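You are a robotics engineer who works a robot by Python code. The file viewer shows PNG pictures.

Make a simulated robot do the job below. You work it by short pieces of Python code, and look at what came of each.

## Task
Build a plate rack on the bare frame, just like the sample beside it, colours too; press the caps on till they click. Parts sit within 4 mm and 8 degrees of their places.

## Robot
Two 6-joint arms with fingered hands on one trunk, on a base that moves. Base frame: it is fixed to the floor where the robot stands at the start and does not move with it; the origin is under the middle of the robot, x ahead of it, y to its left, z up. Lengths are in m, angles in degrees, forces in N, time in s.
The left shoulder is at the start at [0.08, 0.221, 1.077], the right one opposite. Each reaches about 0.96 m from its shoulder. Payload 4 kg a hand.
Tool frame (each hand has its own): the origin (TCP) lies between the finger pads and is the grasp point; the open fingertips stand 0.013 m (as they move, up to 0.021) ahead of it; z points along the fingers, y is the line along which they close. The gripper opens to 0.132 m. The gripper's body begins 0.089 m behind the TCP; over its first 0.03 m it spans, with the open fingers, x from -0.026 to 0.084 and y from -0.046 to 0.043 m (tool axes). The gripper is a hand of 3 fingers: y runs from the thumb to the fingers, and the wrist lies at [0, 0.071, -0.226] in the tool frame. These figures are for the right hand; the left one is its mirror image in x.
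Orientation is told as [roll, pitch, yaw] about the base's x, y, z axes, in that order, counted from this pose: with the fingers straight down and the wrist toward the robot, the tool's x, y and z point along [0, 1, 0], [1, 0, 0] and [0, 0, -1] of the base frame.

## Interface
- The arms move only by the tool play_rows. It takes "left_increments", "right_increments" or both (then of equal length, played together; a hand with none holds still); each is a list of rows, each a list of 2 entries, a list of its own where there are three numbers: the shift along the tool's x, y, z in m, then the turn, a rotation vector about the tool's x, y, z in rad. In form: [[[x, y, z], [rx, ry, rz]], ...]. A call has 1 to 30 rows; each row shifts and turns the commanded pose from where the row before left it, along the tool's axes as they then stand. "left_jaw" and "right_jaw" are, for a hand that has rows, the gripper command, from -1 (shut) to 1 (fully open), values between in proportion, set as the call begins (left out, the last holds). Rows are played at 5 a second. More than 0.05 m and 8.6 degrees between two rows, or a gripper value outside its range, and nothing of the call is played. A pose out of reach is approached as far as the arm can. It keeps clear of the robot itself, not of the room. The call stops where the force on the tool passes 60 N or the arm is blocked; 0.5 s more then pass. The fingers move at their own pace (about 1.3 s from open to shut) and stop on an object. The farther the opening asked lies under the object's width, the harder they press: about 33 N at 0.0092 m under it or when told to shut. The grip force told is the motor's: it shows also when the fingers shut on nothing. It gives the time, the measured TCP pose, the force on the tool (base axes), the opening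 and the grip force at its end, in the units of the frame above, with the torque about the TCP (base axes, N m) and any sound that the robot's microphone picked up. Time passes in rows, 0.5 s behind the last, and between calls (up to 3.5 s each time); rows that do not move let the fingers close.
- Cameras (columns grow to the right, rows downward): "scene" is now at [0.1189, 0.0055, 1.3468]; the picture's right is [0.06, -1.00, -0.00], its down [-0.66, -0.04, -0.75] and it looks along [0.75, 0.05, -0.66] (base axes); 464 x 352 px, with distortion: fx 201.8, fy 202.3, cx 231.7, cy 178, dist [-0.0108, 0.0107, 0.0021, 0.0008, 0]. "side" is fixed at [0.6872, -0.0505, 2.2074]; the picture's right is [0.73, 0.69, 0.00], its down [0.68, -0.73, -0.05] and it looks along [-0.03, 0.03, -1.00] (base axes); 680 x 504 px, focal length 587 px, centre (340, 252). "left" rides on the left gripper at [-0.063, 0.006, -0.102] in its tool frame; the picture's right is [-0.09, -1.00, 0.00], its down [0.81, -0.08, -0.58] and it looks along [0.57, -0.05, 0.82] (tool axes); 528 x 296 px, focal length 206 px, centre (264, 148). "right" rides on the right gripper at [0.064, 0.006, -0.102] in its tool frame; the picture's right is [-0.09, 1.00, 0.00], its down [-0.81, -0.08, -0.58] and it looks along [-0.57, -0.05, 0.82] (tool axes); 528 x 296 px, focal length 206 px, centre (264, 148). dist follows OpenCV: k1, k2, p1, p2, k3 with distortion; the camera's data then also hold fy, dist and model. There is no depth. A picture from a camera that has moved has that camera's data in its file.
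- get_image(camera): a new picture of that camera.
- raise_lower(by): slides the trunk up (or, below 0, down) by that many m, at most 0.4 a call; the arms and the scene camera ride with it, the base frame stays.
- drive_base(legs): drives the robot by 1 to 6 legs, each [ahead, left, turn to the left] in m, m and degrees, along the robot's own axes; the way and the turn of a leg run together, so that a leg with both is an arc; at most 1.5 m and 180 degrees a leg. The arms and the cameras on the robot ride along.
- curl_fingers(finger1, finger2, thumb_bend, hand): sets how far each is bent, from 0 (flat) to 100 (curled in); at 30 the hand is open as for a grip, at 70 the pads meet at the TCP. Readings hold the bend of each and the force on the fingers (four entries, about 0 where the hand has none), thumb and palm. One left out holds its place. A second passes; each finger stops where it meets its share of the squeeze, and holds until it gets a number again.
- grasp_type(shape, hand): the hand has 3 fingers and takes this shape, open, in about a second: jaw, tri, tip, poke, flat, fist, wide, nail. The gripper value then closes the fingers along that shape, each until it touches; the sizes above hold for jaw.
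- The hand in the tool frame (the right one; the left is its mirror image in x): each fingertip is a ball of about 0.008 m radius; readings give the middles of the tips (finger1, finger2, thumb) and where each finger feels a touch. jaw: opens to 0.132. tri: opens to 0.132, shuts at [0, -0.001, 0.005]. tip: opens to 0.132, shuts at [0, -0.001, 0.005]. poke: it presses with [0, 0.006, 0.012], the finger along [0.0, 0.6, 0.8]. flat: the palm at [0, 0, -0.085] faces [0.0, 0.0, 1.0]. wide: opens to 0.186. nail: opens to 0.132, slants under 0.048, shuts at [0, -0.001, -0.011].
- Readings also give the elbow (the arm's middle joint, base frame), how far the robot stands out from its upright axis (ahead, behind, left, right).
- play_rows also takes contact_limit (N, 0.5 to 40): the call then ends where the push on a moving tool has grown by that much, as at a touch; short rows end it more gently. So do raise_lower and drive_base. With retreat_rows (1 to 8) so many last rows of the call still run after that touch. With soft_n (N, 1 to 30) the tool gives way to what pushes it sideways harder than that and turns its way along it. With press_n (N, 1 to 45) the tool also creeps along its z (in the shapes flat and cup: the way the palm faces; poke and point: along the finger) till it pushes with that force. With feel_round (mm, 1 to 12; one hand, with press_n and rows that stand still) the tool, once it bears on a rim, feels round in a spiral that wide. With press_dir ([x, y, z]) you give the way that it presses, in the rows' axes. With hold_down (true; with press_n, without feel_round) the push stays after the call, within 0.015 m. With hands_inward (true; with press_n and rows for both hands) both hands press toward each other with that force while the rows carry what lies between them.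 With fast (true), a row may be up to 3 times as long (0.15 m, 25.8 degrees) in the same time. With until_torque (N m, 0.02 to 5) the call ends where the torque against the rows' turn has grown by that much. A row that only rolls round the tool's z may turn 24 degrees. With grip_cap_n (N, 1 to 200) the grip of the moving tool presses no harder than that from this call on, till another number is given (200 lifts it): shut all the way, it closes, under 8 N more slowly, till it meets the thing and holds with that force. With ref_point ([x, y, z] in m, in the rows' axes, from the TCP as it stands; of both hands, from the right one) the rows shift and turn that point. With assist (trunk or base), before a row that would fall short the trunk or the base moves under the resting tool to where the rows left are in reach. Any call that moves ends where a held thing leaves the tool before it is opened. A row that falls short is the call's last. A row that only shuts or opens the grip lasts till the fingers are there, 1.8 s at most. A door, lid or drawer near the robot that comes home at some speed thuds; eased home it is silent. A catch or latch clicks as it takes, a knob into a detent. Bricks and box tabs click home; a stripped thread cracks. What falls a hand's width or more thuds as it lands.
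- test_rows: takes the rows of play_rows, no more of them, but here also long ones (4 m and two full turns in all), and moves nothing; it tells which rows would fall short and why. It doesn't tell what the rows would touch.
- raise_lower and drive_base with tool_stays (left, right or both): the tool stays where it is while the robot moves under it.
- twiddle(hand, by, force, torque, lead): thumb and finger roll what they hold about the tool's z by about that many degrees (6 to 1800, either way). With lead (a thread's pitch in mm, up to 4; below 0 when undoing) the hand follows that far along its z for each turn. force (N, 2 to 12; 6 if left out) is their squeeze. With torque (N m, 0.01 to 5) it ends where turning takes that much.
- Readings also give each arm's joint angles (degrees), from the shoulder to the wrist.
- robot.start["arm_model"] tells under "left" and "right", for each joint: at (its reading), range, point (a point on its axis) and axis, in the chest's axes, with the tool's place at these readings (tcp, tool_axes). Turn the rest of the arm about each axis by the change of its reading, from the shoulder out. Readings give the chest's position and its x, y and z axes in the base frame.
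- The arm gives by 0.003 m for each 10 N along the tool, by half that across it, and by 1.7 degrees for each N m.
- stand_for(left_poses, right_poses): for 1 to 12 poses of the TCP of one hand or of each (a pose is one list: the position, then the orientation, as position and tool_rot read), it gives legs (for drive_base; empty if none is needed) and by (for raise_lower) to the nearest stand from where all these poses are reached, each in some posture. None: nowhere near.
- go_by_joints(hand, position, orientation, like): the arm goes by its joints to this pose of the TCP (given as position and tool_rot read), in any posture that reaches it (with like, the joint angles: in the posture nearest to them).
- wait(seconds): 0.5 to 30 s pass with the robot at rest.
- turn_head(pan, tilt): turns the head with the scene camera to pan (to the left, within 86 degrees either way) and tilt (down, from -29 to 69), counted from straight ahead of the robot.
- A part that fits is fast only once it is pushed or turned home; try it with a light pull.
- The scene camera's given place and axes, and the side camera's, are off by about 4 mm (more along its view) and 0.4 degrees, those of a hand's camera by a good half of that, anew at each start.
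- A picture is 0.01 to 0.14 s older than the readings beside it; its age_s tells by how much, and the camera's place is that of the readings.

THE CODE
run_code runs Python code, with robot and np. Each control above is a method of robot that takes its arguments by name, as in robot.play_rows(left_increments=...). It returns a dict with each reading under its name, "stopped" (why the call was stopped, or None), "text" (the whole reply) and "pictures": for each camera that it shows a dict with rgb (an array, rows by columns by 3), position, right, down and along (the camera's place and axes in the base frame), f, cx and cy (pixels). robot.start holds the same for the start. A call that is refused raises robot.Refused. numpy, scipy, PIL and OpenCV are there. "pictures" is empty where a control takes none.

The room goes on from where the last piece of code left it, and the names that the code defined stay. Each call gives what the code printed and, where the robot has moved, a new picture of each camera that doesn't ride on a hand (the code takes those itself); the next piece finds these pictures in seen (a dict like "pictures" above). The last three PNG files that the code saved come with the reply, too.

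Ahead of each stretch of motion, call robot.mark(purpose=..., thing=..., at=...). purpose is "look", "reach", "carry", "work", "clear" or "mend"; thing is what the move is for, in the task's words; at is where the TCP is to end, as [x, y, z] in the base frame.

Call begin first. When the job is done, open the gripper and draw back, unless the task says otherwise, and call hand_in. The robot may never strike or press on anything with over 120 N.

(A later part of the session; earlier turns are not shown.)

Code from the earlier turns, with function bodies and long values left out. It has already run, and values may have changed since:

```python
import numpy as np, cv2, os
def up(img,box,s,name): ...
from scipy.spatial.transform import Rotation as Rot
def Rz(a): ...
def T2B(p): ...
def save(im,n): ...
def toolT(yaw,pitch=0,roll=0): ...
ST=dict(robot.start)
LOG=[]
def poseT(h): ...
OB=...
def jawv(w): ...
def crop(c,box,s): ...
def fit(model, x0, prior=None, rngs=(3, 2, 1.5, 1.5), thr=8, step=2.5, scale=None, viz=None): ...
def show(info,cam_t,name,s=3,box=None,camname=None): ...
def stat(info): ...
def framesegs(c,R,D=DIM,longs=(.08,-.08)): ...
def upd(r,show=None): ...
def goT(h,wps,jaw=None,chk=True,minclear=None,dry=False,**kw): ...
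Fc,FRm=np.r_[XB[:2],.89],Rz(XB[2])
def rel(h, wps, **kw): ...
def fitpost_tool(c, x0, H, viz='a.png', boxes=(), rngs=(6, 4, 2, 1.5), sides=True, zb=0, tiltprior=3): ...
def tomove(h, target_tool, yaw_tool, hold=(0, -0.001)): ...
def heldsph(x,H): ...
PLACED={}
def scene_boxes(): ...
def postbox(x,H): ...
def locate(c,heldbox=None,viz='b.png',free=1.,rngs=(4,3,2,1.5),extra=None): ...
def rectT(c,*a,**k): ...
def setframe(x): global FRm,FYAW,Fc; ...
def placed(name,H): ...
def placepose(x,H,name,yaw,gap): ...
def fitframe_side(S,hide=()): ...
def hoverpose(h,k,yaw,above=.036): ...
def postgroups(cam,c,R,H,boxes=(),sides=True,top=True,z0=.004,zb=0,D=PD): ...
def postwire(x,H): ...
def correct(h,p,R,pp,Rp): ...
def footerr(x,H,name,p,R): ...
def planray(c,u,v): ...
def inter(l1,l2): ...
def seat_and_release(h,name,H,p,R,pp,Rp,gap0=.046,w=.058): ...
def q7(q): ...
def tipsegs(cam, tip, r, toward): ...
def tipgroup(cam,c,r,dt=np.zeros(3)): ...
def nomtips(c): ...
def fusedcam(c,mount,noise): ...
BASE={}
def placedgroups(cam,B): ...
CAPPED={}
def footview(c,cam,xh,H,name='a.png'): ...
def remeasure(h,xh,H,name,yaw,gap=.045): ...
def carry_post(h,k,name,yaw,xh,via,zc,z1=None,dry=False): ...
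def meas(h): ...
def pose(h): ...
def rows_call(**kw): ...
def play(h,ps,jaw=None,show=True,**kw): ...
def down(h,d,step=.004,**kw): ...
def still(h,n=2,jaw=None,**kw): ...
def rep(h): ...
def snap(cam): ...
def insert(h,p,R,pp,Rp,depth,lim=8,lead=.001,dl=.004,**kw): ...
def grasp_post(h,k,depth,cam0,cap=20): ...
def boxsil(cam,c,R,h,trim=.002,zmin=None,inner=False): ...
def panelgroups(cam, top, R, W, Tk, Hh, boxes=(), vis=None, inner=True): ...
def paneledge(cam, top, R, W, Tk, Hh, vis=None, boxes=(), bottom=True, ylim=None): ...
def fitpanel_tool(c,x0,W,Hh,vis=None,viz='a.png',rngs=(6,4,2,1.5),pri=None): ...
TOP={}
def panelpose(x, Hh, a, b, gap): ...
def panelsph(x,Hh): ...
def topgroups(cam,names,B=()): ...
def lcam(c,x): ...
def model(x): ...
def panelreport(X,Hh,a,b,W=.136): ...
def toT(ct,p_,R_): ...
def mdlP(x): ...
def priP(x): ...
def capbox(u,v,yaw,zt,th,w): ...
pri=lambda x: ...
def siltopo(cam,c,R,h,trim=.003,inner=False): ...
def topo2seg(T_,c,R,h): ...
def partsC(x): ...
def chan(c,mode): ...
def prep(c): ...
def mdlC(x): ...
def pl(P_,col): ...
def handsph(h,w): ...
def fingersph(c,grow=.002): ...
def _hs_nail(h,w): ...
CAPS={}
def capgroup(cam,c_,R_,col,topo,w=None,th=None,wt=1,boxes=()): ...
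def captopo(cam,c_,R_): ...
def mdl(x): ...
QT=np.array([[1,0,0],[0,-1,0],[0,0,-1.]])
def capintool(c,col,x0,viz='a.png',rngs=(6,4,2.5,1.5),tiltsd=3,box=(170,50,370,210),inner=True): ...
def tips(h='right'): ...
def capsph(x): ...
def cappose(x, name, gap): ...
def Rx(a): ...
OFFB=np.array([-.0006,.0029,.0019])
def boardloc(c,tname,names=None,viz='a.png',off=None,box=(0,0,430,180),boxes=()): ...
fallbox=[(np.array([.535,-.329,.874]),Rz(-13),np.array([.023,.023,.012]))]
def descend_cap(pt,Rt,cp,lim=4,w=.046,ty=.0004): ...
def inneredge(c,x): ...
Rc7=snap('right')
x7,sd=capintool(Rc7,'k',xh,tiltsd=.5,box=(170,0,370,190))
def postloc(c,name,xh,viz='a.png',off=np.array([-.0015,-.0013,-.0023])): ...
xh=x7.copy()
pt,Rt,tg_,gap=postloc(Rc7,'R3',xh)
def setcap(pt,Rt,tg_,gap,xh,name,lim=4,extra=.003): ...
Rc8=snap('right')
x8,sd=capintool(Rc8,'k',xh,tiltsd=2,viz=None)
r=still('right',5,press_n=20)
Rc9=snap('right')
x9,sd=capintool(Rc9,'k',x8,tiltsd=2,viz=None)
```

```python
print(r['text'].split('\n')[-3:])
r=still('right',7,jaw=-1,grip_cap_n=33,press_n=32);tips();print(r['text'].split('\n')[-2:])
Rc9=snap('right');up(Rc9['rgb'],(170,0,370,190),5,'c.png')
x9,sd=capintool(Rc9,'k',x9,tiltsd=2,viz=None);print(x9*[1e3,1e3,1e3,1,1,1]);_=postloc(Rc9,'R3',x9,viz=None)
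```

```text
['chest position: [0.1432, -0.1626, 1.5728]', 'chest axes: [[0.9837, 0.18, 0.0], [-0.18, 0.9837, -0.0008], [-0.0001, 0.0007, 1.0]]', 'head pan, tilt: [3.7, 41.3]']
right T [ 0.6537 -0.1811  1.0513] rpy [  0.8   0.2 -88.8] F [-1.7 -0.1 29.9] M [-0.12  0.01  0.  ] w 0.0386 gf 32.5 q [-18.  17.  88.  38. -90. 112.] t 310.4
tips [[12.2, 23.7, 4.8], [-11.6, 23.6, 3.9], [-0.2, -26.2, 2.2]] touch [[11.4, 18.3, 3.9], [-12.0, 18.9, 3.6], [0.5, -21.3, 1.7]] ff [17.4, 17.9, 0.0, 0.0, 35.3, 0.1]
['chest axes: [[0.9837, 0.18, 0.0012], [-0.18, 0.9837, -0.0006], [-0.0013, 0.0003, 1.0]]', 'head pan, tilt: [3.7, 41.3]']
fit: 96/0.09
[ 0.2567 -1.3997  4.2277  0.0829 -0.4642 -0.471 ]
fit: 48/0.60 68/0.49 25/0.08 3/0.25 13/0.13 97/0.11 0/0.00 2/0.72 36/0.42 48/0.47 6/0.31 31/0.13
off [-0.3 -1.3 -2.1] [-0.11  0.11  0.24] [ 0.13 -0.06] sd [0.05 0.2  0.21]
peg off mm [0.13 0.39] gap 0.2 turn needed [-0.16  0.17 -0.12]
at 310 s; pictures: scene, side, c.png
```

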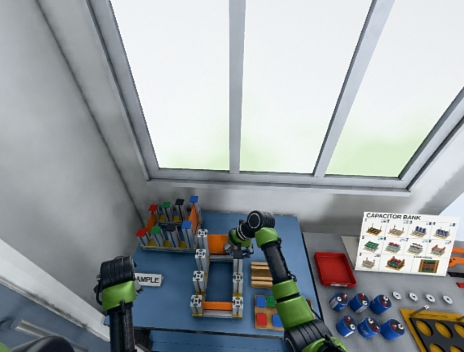

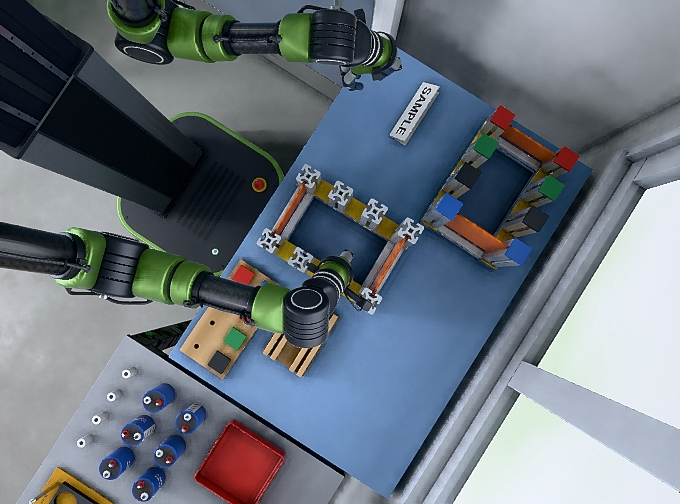

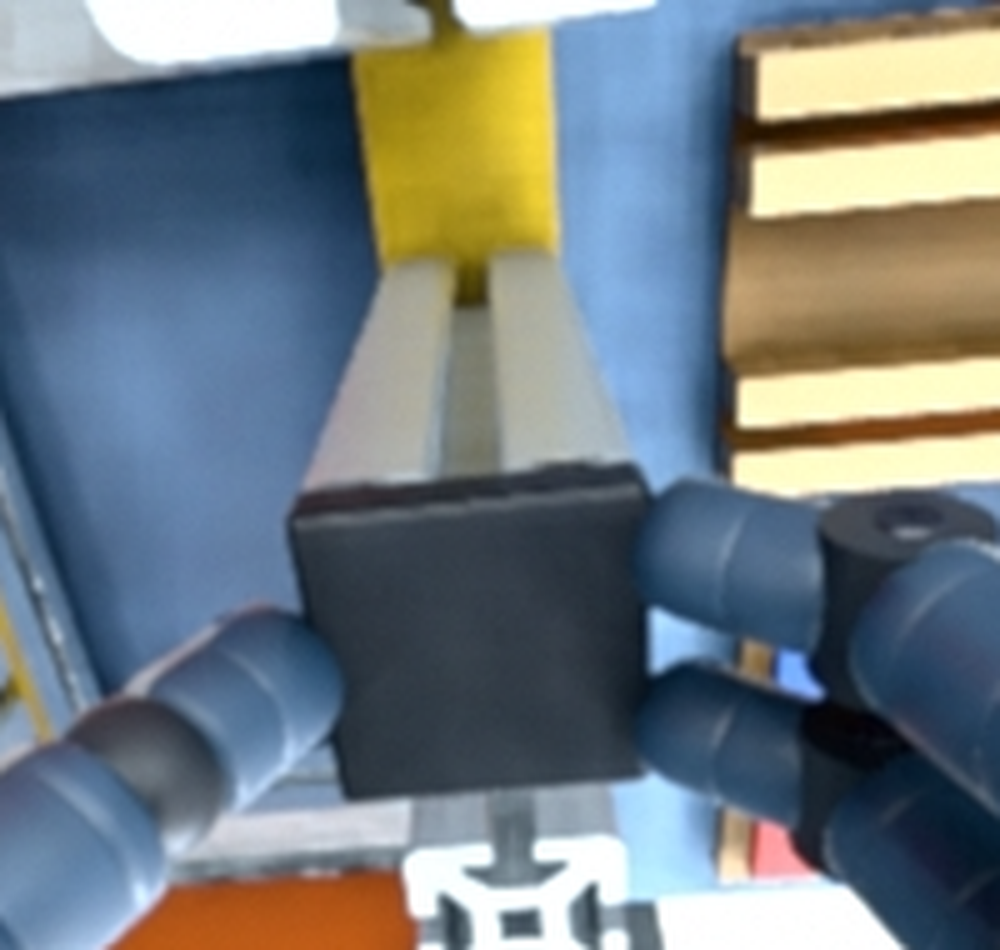

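```python
for L_ in LOG:
    for ln in L_['text'].split('\n'):
        if any(w in ln.lower() for w in('heard','click','sound','snap')):print(L_['time_s'],ln)
print([k for k in r.keys()])
print(r['text'])
print(robot.start['text'][:3000] if 'text' in robot.start else '')
```

```text
287.3 heard: thud
306.9 heard: snap
['stopped', 'text', 'time_s', 'left_position', 'left_tool_rot', 'left_ft_force', 'left_mean force', 'left_moment', 'left_grip_width', 'left_finger_force', 'left_shape', 'left_bend', 'left_finger forces', 'left_fingertips', 'left_joint angles', 'left_elbow', 'right_position', 'right_tool_rot', 'right_ft_force', 'right_mean force', 'right_moment', 'right_grip_width', 'right_finger_force', 'right_shape', 'right_bend', 'right_finger forces', 'right_fingertips', 'right_touch', 'right_joint angles', 'right_elbow', "right joints allow a turn about the tool's z of", 'trunk travel left (down, up)', 'robot x, y, heading', 'stands out', 'chest position', 'chest axes', 'head pan, tilt', 'pictures']
time_s: 310.4
left_position: [0.4547, 0.2795, 1.0709]
left_tool_rot: [0.0, 0.1, -124.6]
left_ft_force: [-0.4, -0.3, -0.7]
left_mean force: [0.05, 0.01, 0.07]
left_moment: [0.01, 0.05, -0.01]
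left_grip_width: 0.029
left_finger_force: 0.0
left_shape: jaw
left_bend: [62.0, 62.0, 61.0]
left_finger forces: [0.0, 0.0, 0.1, 0.0, 0.0, 0.1]
left_fingertips: [[-0.0123, 0.0217, 0.0048], [0.0124, 0.0213, 0.0046], [-0.0003, -0.0222, 0.0036]]
left_joint angles: [22.7, -13.9, 0.0, 126.5, -14.7, -75.2, -158.8]
left_elbow: [0.1383, 0.0375, 1.2003]
right_position: [0.6747, -0.0608, 1.0513]
right_tool_rot: [0.8, 0.2, -78.2]
right_ft_force: [-1.7, -0.4, 29.9]
right_mean force: [-1.42, -0.02, 28.65]
right_moment: [-0.12, -0.01, 0.0]
right_grip_width: 0.0386
right_finger_force: 32.5
right_shape: jaw
right_bend: [61.0, 61.0, 58.0]
right_finger forces: [17.4, 17.9, 0.0, 0.0, 35.3, 0.1]
right_fingertips: [[0.0122, 0.0237, 0.0048], [-0.0116, 0.0236, 0.0039], [-0.0002, -0.0262, 0.0022]]
right_touch: [[0.0114, 0.0183, 0.0039], [-0.012, 0.0189, 0.0036], [0.0005, -0.0213, 0.0017]]
right_joint angles: [-18.4, 17.0, 0.0, 87.9, 37.9, -90.4, 111.9]
right_elbow: [0.3905, -0.2986, 1.2251]
right joints allow a turn about the tool's z of: [60.0, -40.0]
trunk travel left (down, up): [-0.825, 0.015]
robot x, y, heading: [0.1451, -0.1632, 10.3]
stands out: [0.629, 0.29, 0.444, 0.311]
chest position: [0.1414, -0.1619, 1.572]
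chest axes: [[0.9837, 0.18, 0.0012], [-0.18, 0.9837, -0.0006], [-0.0013, 0.0003, 1.0]]
head pan, tilt: [3.7, 41.3]
time_s: 0.0
left_position: [0.7335, 0.2208, 0.5504]
left_tool_rot: [-0.1, -57.2, -0.1]
left_ft_force: [-0.1, 0.6, -0.2]
left_moment: [-0.06, -0.02, 0.01]
left_grip_width: 0.1316
left_finger_force: 0.0
left_shape: jaw
left_bend: [30.0, 30.0, 30.0]
left_finger forces: [0.1, 0.0, 0.1, 0.0, 0.0, 0.1]
left_fingertips: [[-0.012, 0.074, 0.0053], [0.0124, 0.0741, 0.0048], [-0.0004, -0.075, 0.0048]]
left_joint angles: [0.0, 18.4, 0.0, 78.0, 0.0, -79.0, 0.0]
left_elbow: [0.2328, 0.2195, 0.7308]
right_position: [0.2723, -0.2023, 1.1225]
right_tool_rot: [0.0, 0.2, 0.0]
right_ft_force: [0.1, -0.3, -0.9]
right_moment: [-0.01, 0.01, 0.02]
right_grip_width: 0.1318
right_finger_force: 0.1
right_shape: jaw
right_bend: [30.0, 30.0, 30.0]
right_finger forces: [0.1, 0.1, 0.0, 0.1, 0.1, 0.0]
right_fingertips: [[0.0123, 0.0739, 0.0057], [-0.0114, 0.0737, 0.0052], [-0.0006, -0.0742, 0.0039]]
right_joint angles: [-3.9, 76.1, 0.0, 129.2, -2.8, 114.8, 1.9]
right_elbow: [0.4483, -0.1959, 1.023]
trunk travel left (down, up): [-0.329, 0.511]
robot x, y, heading: [0.0003, 0.0025, 0.2]
stands out: [0.787, 0.29, 0.293, 0.297]
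chest position: [0.0035, 0.0003, 1.0769]
chest axes: [[1.0, 0.0, -0.003], [0.0, 1.0, -0.0001], [0.003, 0.0001, 1.0]]
head pan, tilt: [3.7, 41.3]
at 310 s; pictures: none, as the robot has not moved
```

```python
_upd0=upd
def upd(r,show=None):
    ST.pop('heard',None)
    if r.get('heard'):print('  HEARD:',r['heard'])
    return _upd0(r,show)
r=rel('right',[([0,0,.008],[0,0,0])],dl=.003,ease=1);tips();print(ST.get('right_ft_force'))
Ra=snap('right')
r=rel('right',[([0,0,.0045],[0,0,0])],dl=.002,ease=1,contact_limit=7);tips()
Rb=snap('right')
save(np.vstack([crop(c_,(170,0,370,120),5) for c_ in(Ra,Rb)]),'c.png')
```

```text
right T [ 0.6545 -0.1801  1.0535] rpy [  0.7   0.3 -88.7] F [-0.4  0.6 16.1] M [-0.05 -0.   -0.01] w 0.0387 gf 32.0 q [-18.  17.  88.  38. -91. 112.] t 311.5
tips [[12.2, 23.7, 4.8], [-11.6, 23.6, 3.9], [-0.2, -26.2, 2.2]] touch [[12.0, 19.8, 4.6], [-11.7, 19.0, 4.3], [-0.6, -21.1, 3.3]] ff [17.0, 17.0, 0.0, 0.0, 36.0, 0.1]
[-0.5, 0.5, 16.1]
right T [ 0.6533 -0.1808  1.0542] rpy [  0.4   0.4 -88.6] F [-0.1  1.2  9.8] M [ 0.06 -0.03 -0.06] w 0.0383 gf 32.7 q [-18.  17.  89.  38. -91. 112.] t 312.6
tips [[12.2, 23.7, 4.8], [-11.6, 23.6, 3.9], [-0.2, -26.2, 2.2]] touch [[11.8, 19.0, 3.8], [-11.4, 19.0, 3.8], [0.1, -21.9, 3.9]] ff [16.0, 16.0, 0.1, 0.0, 34.0, 0.1]
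at 313 s; pictures: scene, side, c.png
```

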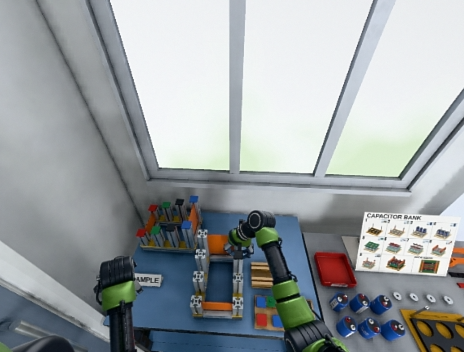

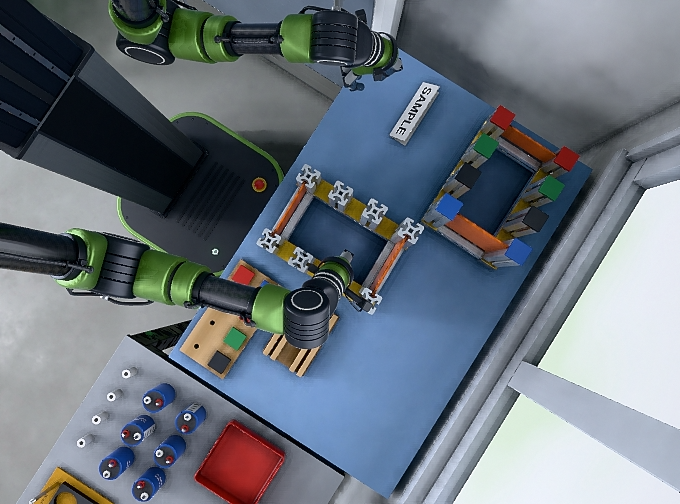

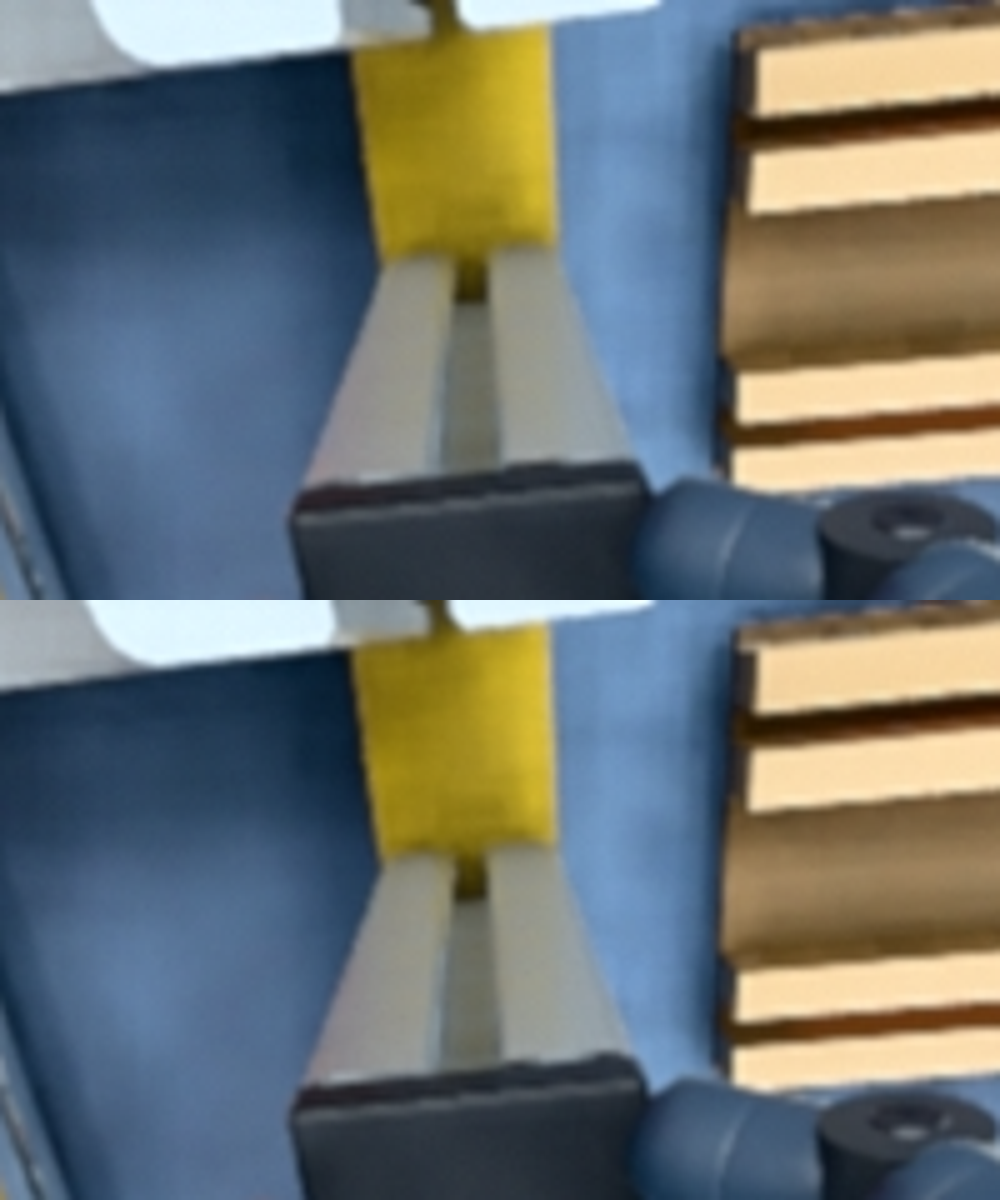

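```python
r=rel('right',[([0,0,.0105],[0,0,0])],dl=.003,ease=1);tips()
Rb=snap('right')
save(np.vstack([crop(c_,(170,0,370,120),5) for c_ in(Ra,Rb)]),'c.png')
x9,sd=capintool(Rb,'k',x9,tiltsd=2,viz=None);print(x9*[1e3,1e3,1e3,1,1,1]);_=postloc(Rb,'R3',x9,viz=None)
```

```text
right T [ 0.6539 -0.1814  1.0599] rpy [  0.2  -0.1 -88.7] F [ 0.3 -0.1  4.2] M [-0.18  0.02  0.06] w 0.0312 gf 32.7 q [-18.  17.  90.  38. -92. 113.] t 314.1
tips [[12.2, 18.8, 4.4], [-12.3, 19.8, 3.7], [0.4, -20.0, 0.4]] touch [[11.5, 17.9, 12.1], [-10.9, 17.8, 12.5], [1.8, -21.6, 11.4]] ff [17.2, 16.9, 0.0, 0.0, 27.1, 0.0]
fit: 83/0.19
[ 7.9197  2.1269 -8.3197  0.8757 -1.5724  0.3151]
fit: 43/0.45 52/0.29 18/0.10 2/0.30 17/0.12 97/0.08 0/0.00 0/0.00 34/0.52 45/0.43 6/0.21 17/0.77
off [-0.8 -1.9 -1.8] [-0.09  0.22  0.22] [ 0.08 -0.14] sd [0.06 0.22 0.23]
peg off mm [ 6.76 -4.21] gap 21.1 turn needed [-0.64 -1.61  0.62]
at 314 s; pictures: scene, side, c.png
```

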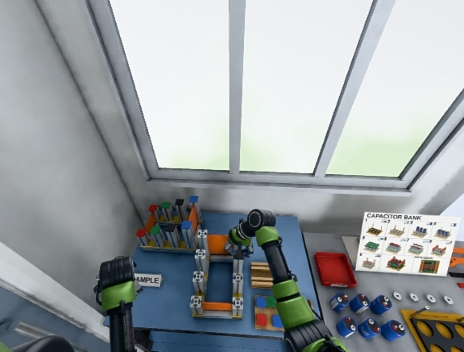

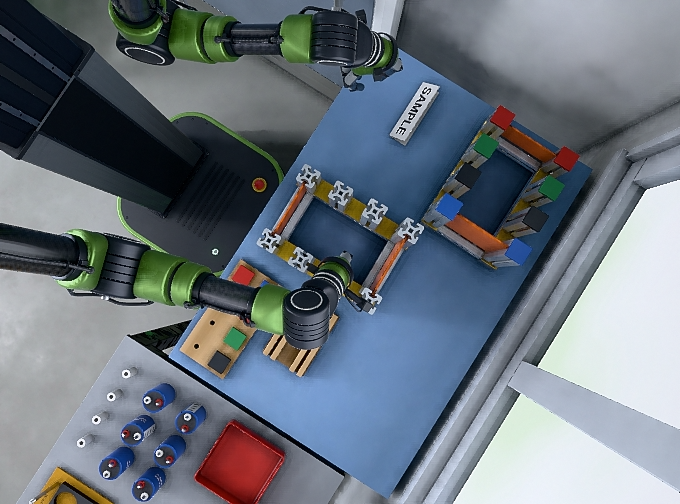

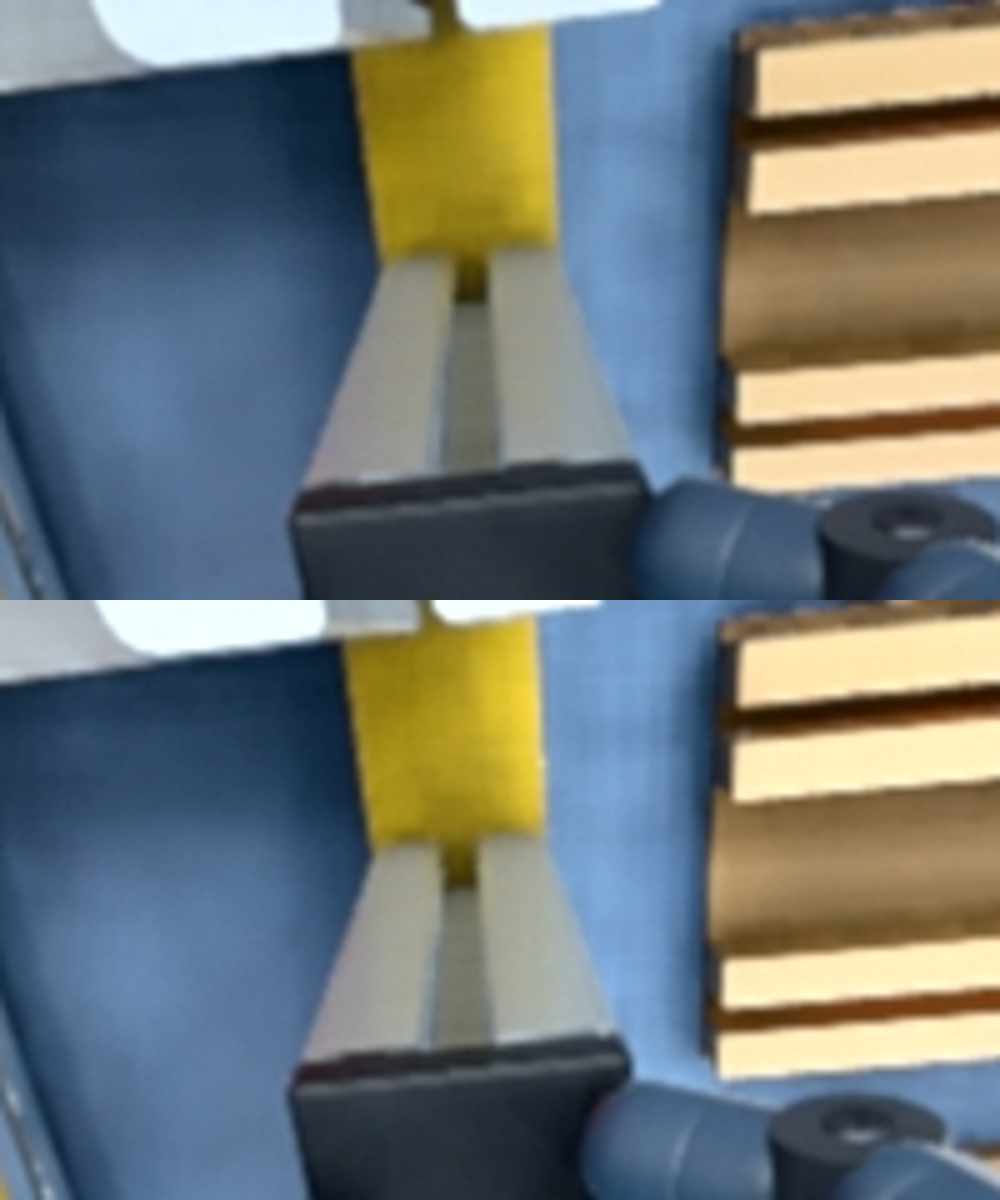

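```python
Ra=Rb
r=rel('right',[([0,0,.006],[0,0,0])],dl=.003,ease=1);tips()
Rb=snap('right')
save(np.hstack([crop(c_,(200,0,340,180),5) for c_ in(Ra,Rb)]),'c.png')
```

```text
right T [ 0.6534 -0.1838  1.065 ] rpy [  0.2  -0.2 -88.7] F [ 0.8 -1.  -2.6] M [-0.17  0.01  0.  ] w 0.0301 gf 33.0 q [-18.  17.  90.  38. -93. 114.] t 315.3
tips [[11.5, 19.6, 5.2], [-11.9, 19.7, 5.1], [0.4, -20.0, 0.4]] touch [[12.2, 18.6, 12.7], [-10.8, 18.4, 12.2], [1.0, -20.8, 11.8]] ff [14.0, 13.8, 0.0, 0.1, 23.6, 0.0]
at 315 s; pictures: scene, side, c.png
```

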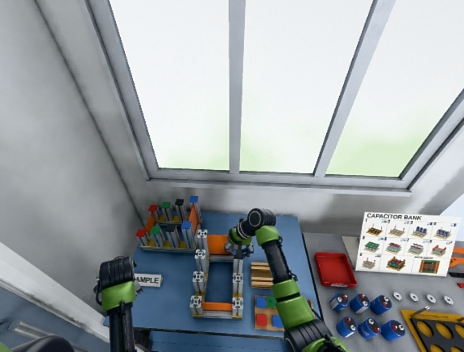

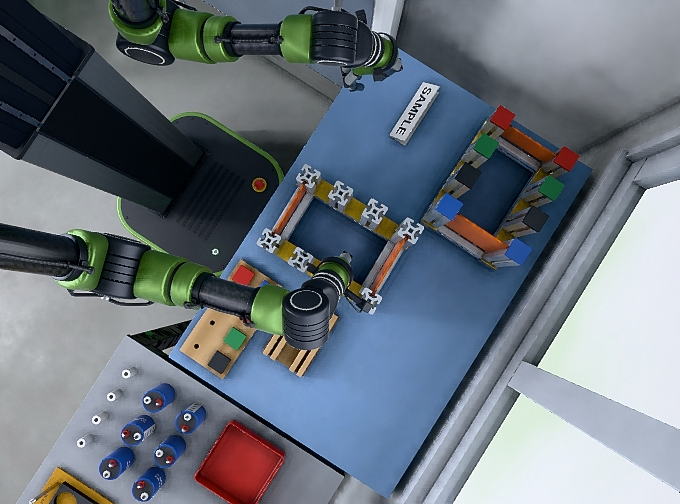

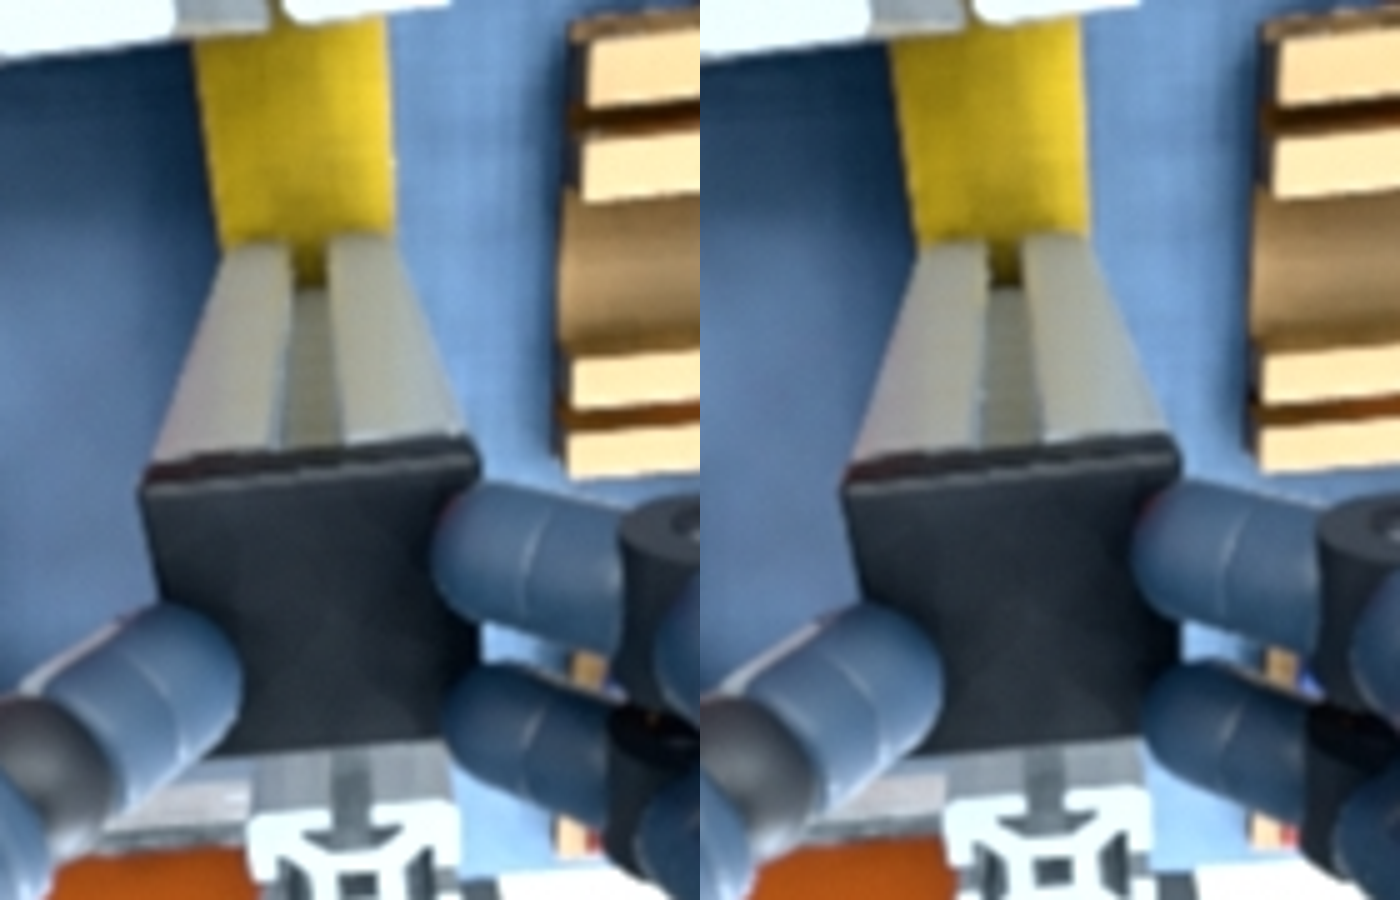

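```python
r=rel('right',[([0,.001,-.008],[0,0,0])],dl=.003,ease=1,contact_limit=5);tips()
CAPPED['R3']='k';OB['PR3']=OB['PR3'][:5]+(1.046,OB['PR3'][6])
pc_,Rc_=poseT('right')
robot.mark(purpose='clear',thing='black cap',at=T2B(pc_+[0,-.02,.035]).tolist())
upd(robot.grasp_type(shape='nail',hand='right'),'right')
TILT=0
n='Fk';v_=CAPS[n];Rg=toolT(-90+v_[2])
pc_,Rc_=poseT('right')
wps=[(pc_+[0,-.005,.028],Rc_),(np.array([.62,-.30,1.07]),Rg),(np.r_[v_[0]+.012,v_[1]+.03,.94],Rg),(np.r_[v_[:2],.892]+OFFB,Rg)]
ps=goT('right',wps,w=.075,dry=True,dl=.04)
```

```text
STOPPED: stopped in row 4 (right hand): the force on the tool changed by as much as was asked; the commanded pose now lies on the row's line, as far along as the tool got
right T [ 0.6545 -0.1835  1.0611] rpy [  0.2  -0.3 -88.7] F [-0.5 -1.5  0.1] M [-0.21  0.01  0.03] w 0.0298 gf 33.0 q [-18.  17.  90.  38. -92. 113.] t 316.8
tips [[12.0, 18.6, 3.7], [-11.9, 19.7, 5.1], [0.4, -20.0, 0.4]] touch [[11.8, 18.2, 12.6], [-10.6, 17.8, 13.4], [1.0, -22.0, 12.2]] ff [14.3, 14.0, 0.0, 0.1, 23.3, 0.0]
right T [ 0.6548 -0.1831  1.061 ] rpy [  0.1   0.1 -88.7] F [ 0.6 -0.3  0.1] M [0.04 0.   0.02] w 0.1304 gf 0.0 q [-18.  17.  90.  38. -92. 113.] t 317.7
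rows 13 joint margin (np.float64(12.7), 'j6', 5) max dq 6 q end [ 22.  -0.  84.  37. -99.  69.] | clear: hand-table2 5mm@12, hand-CFg 26mm@12, hand-PR3 32mm@0, hand-CFk 33mm@12, hand-board 34mm@12, hand-top 46mm@12
at 318 s; pictures: scene, side
```

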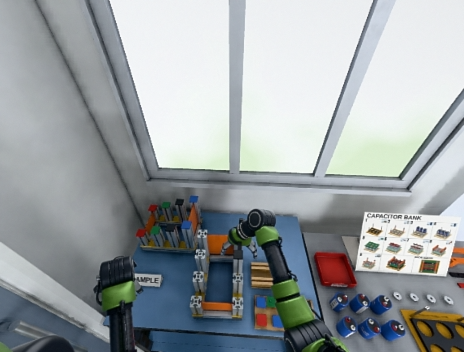

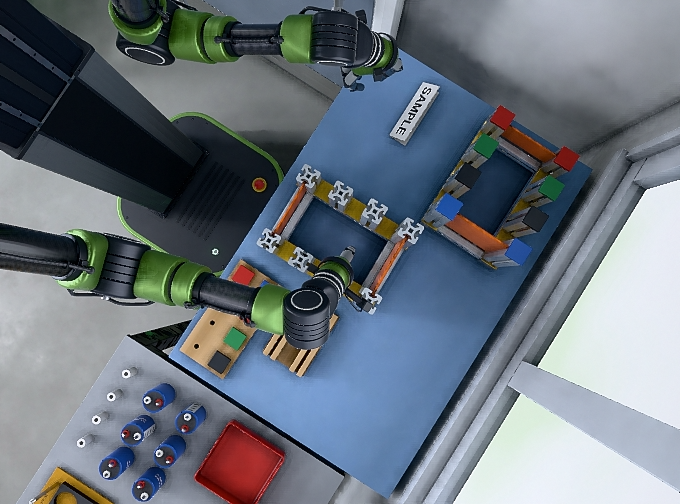

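```python
robot.mark(purpose='reach',thing='black cap',at=T2B(np.r_[v_[:2],.864]).tolist())
r=play('right',ps,jaw=jawv(.050));tips()
Rc1=snap('right');up(Rc1['rgb'],(0,0,528,296),2,'c.png');S=snap('side');print(fitframe_side(S))
pt,Rt,cp=boardloc(Rc1,'Fk',['Fg','Nb','Nr'],boxes=fallbox)
```

```text
right T [ 0.5348 -0.4768  0.8913] rpy [ -0.    0.3 -90.9] F [-0.6  0.3  0. ] M [ 0.01 -0.04  0.  ] w 0.0499 gf 0.1 q [ 23.  -0.  83.  37. -98.  68.] t 321.6
tips [[12.2, 32.9, -10.1], [-11.9, 33.1, -11.0], [0.2, -34.2, -11.4]] touch [] ff [0.1, 0.1, 0.0, 0.0, 0.1, 0.1]
fit: 51/0.21 32/0.14 30/0.06
[ 0.6107 -0.1024  1.8198]
fit: 97/0.25 70/0.18 2/1.34 30/0.09 170/0.17
off [-0.5 -2.4 -1.7] [0.04 0.11 0.02] cap [ 0.5349 -0.4809 -0.7948] tool [ 0.5339 -0.4801  0.8897] [ -0.0742   0.3449 -90.8176]
at 322 s; pictures: scene, side, c.png, a.png
```

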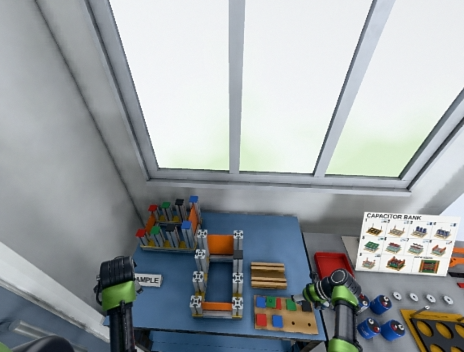

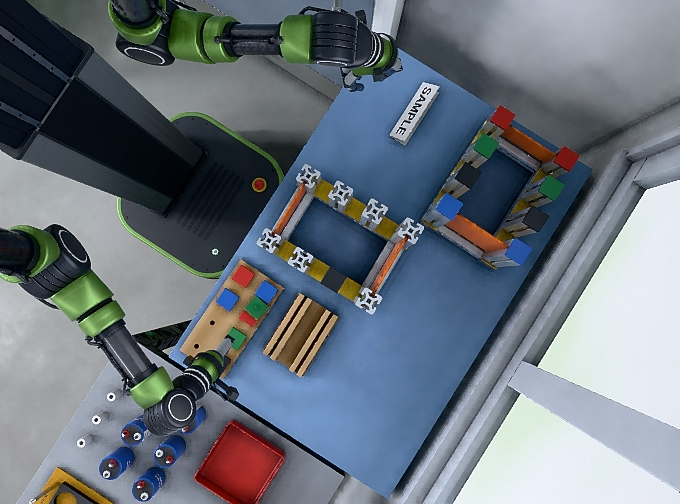

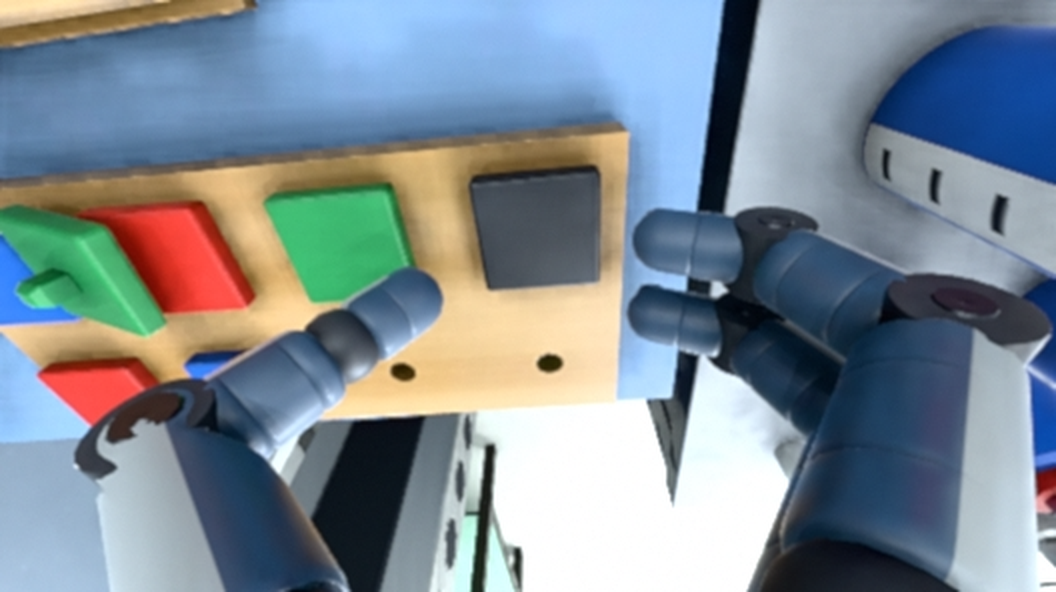

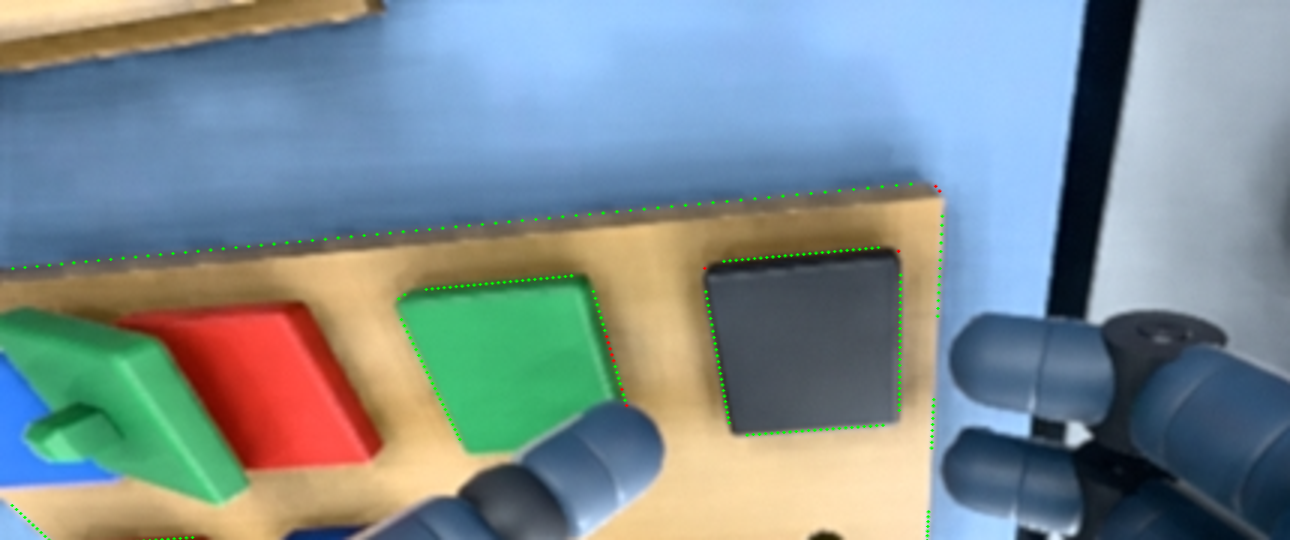

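```python
ZG=.8645
def descend_nail(pt,Rt,cp,ty=.0006):
    Rg=toolT(-90+cp[2]);a=Rot.from_matrix(Rg@Rt.T).as_rotvec(degrees=True);a[:2]*=.6
    d=np.r_[cp[:2],ZG]-Rg@[0,-ty,0]-pt;print('d',d,'a',a)
    r=rel('right',[([d[0],d[1],d[2]*.45],a),(d,a)],dl=.008,blend=1,ease=1.5);tips();return r
r=descend_nail(pt,Rt,cp)
Rc2=snap('right')
x2,sd=capintool(Rc2,'k',np.array([0,0,-.005,0,0,0]),tiltsd=.3);print(x2*[1e3,1e3,1e3,1,1,1],sd*[1e3,1e3,1e3,1,1,1])
_=boardloc(Rc2,'Fk',['Fg','Nb','Nr'],boxes=fallbox,viz='b.png')
```

```text
d [ 0.0009 -0.0014 -0.0252] a [-0.2075 -0.0416  0.0226]
right T [ 0.5339 -0.4794  0.866 ] rpy [  0.    0.4 -90.8] F [ 0.3 -0.1 -0.2] M [0.   0.01 0.  ] w 0.0499 gf 0.1 q [ 23.   1.  78.  37. -95.  65.] t 322.9
tips [[12.2, 32.9, -10.1], [-11.9, 33.1, -11.0], [0.2, -34.2, -11.4]] touch [] ff [0.0, 0.1, 0.0, 0.1, 0.0, 0.0]
fit: 140/0.15
[ 1.3288 -0.9388 -4.0487 -0.0834  0.5716 -0.0943] [0.0999 0.0595 0.1966 0.2707 0.2525 0.2082]
fit: 103/0.15 63/0.09 0/0.00 13/0.07 145/0.21
off [-0.3 -2.  -0.4] [ 0.08  0.01 -0.02] cap [ 0.5347 -0.4809 -0.6407] tool [ 0.5336 -0.482   0.8664] [ -0.0126   0.3861 -90.8576]
at 323 s; pictures: scene, side, a.png, b.png
```

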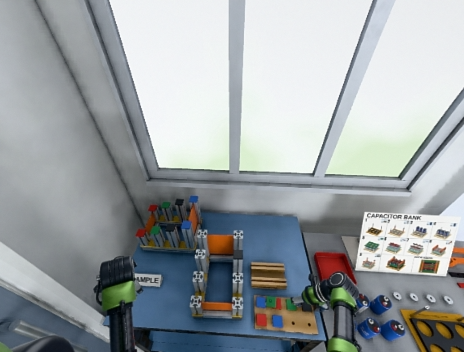

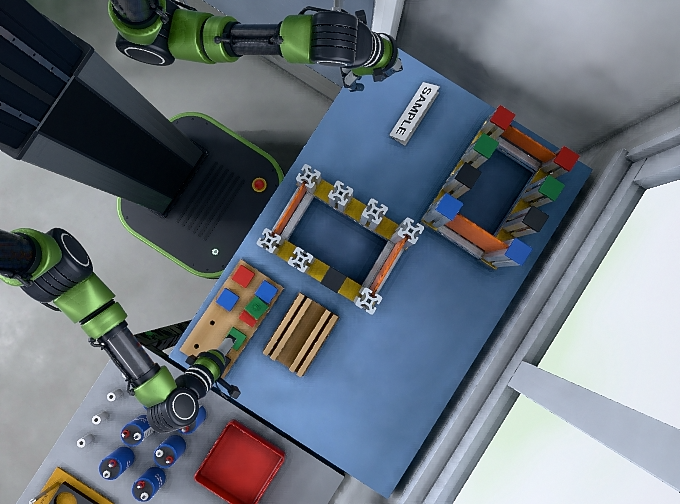

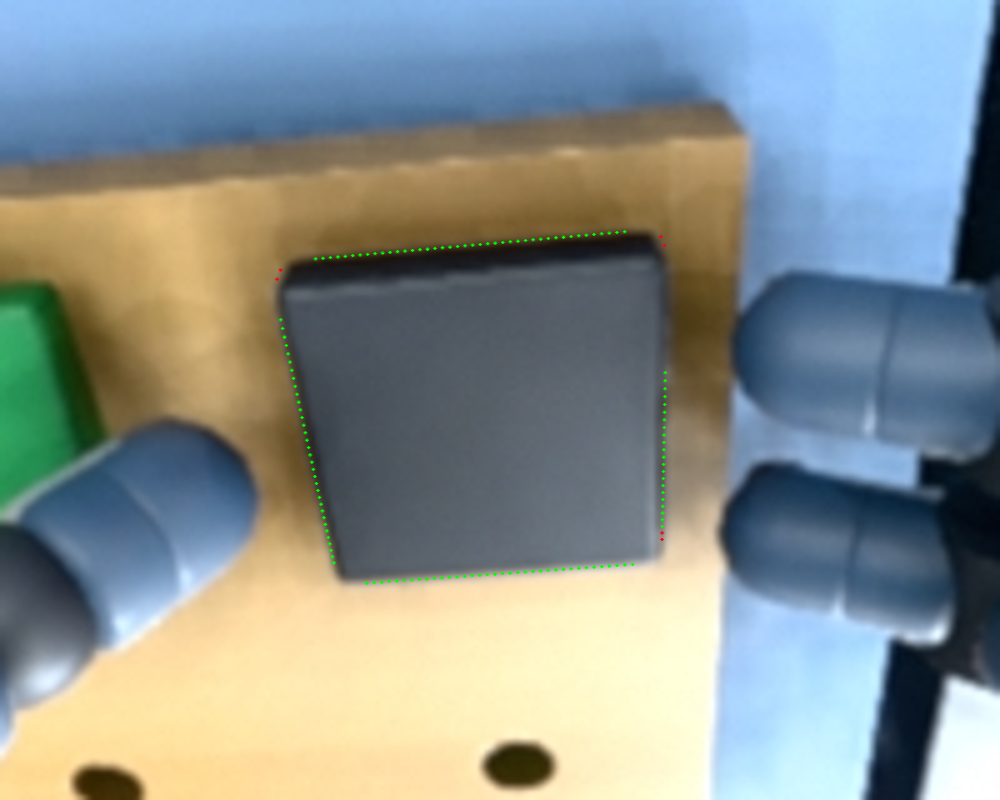

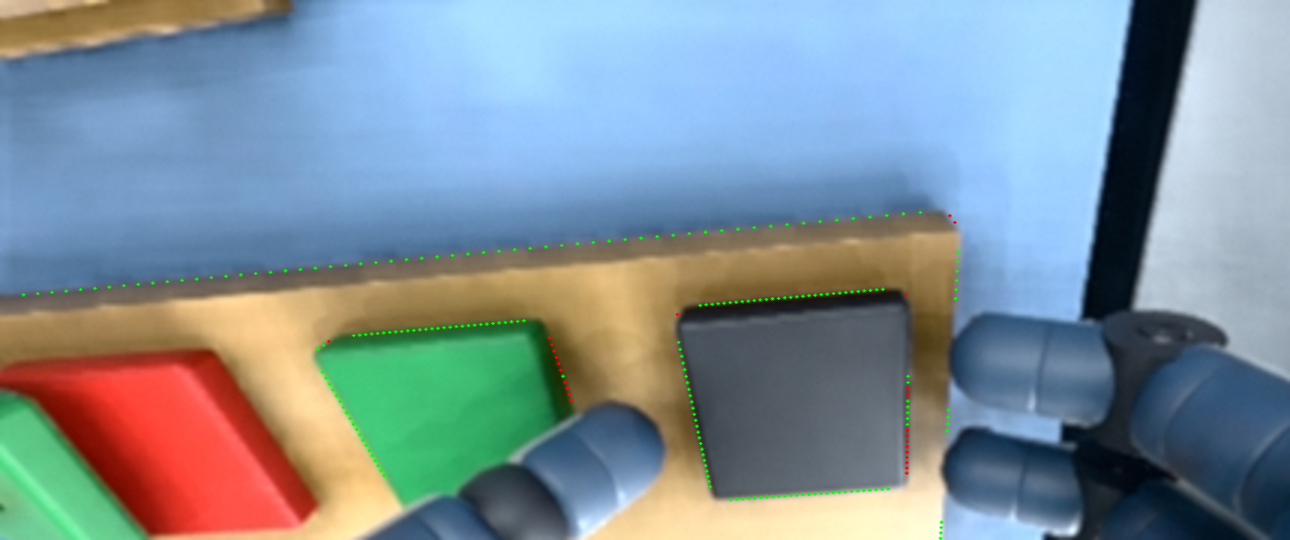

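```python
r=still('right',1,jaw=-1,grip_cap_n=15);tips()
Rc3=snap('right')
x3,sd=capintool(Rc3,'k',x2,tiltsd=.5);print(x3*[1e3,1e3,1e3,1,1,1])
```

```text
right T [ 0.5339 -0.4802  0.8689] rpy [  0.1   0.4 -90.8] F [-0.5 -0.2  1.9] M [ 0.05 -0.01 -0.02] w 0.0309 gf 7.6 q [ 23.   1.  78.  37. -95.  65.] t 324.5
tips [[12.3, 24.3, -10.4], [-12.0, 22.4, -10.9], [0.2, -23.2, -12.8]] touch [[13.4, 18.7, -3.6], [-11.0, 18.8, -4.1], [-1.7, -20.8, -4.3]] ff [1.9, 2.2, 0.1, 0.0, 5.0, 0.1]
fit: 100/0.05
[ 0.6969 -1.8315 -2.7705 -0.1954  0.5565  0.5141]
at 324 s; pictures: scene, side, a.png
```

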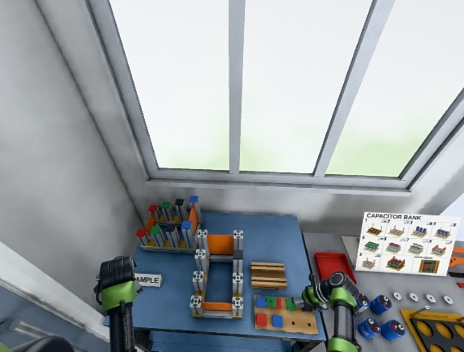

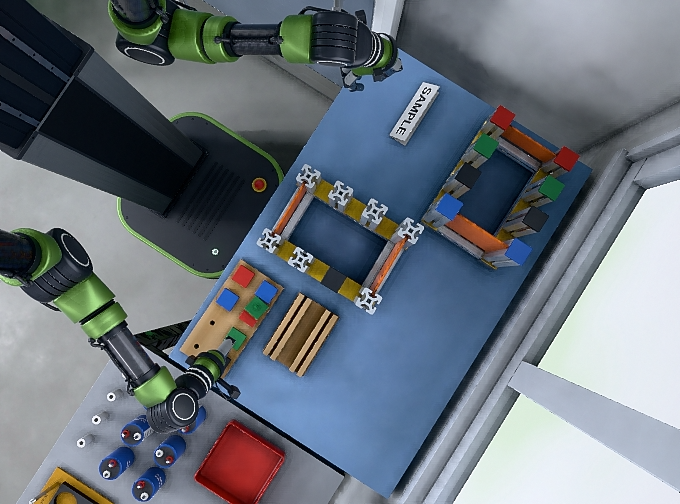

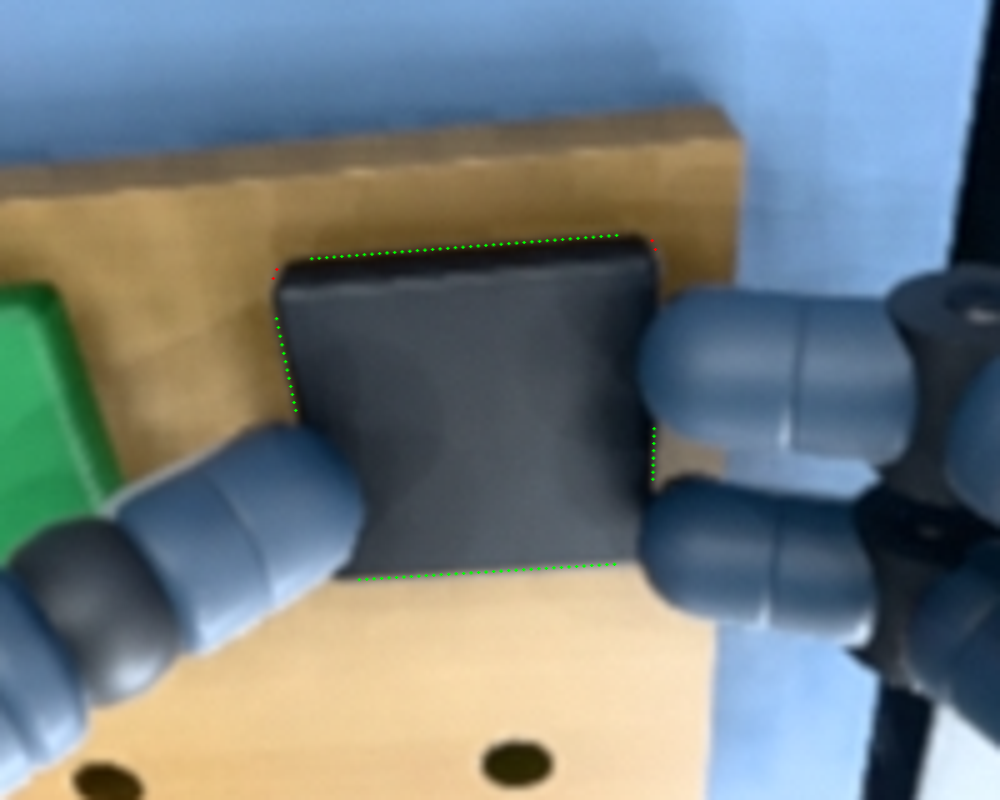

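```python
robot.mark(purpose='carry',thing='black cap',at=T2B(np.r_[TOP['L3'][:2],1.042]).tolist())
r=rel('right',[([0,0,.009],[0,0,0])],dl=.004,ease=1);tips()
Rc4=snap('right')
x4,sd=capintool(Rc4,'k',x3,tiltsd=1);print(x4*[1e3,1e3,1e3,1,1,1])
save(np.hstack([crop(c_,(200,75,330,180),5) for c_ in(Rc3,Rc4)]),'c.png')
```

```text
right T [ 0.5359 -0.4802  0.8771] rpy [  0.2   0.4 -90.8] F [ 1.1 -0.8 -0.5] M [-0.02 -0.02  0.  ] w 0.0294 gf 14.9 q [ 23.   0.  80.  37. -96.  66.] t 325.7
tips [[12.5, 22.6, -11.4], [-12.0, 22.4, -10.9], [0.2, -23.2, -12.8]] touch [[12.5, 19.1, -3.4], [-12.3, 17.8, -3.3], [-2.7, -20.6, -3.6]] ff [5.8, 5.6, 0.1, 0.1, 12.2, 0.0]
fit: 98/0.05
[ 0.8258 -2.051  -2.609  -0.6437  0.2706  0.4542]
at 326 s; pictures: scene, side, a.png, c.png
```

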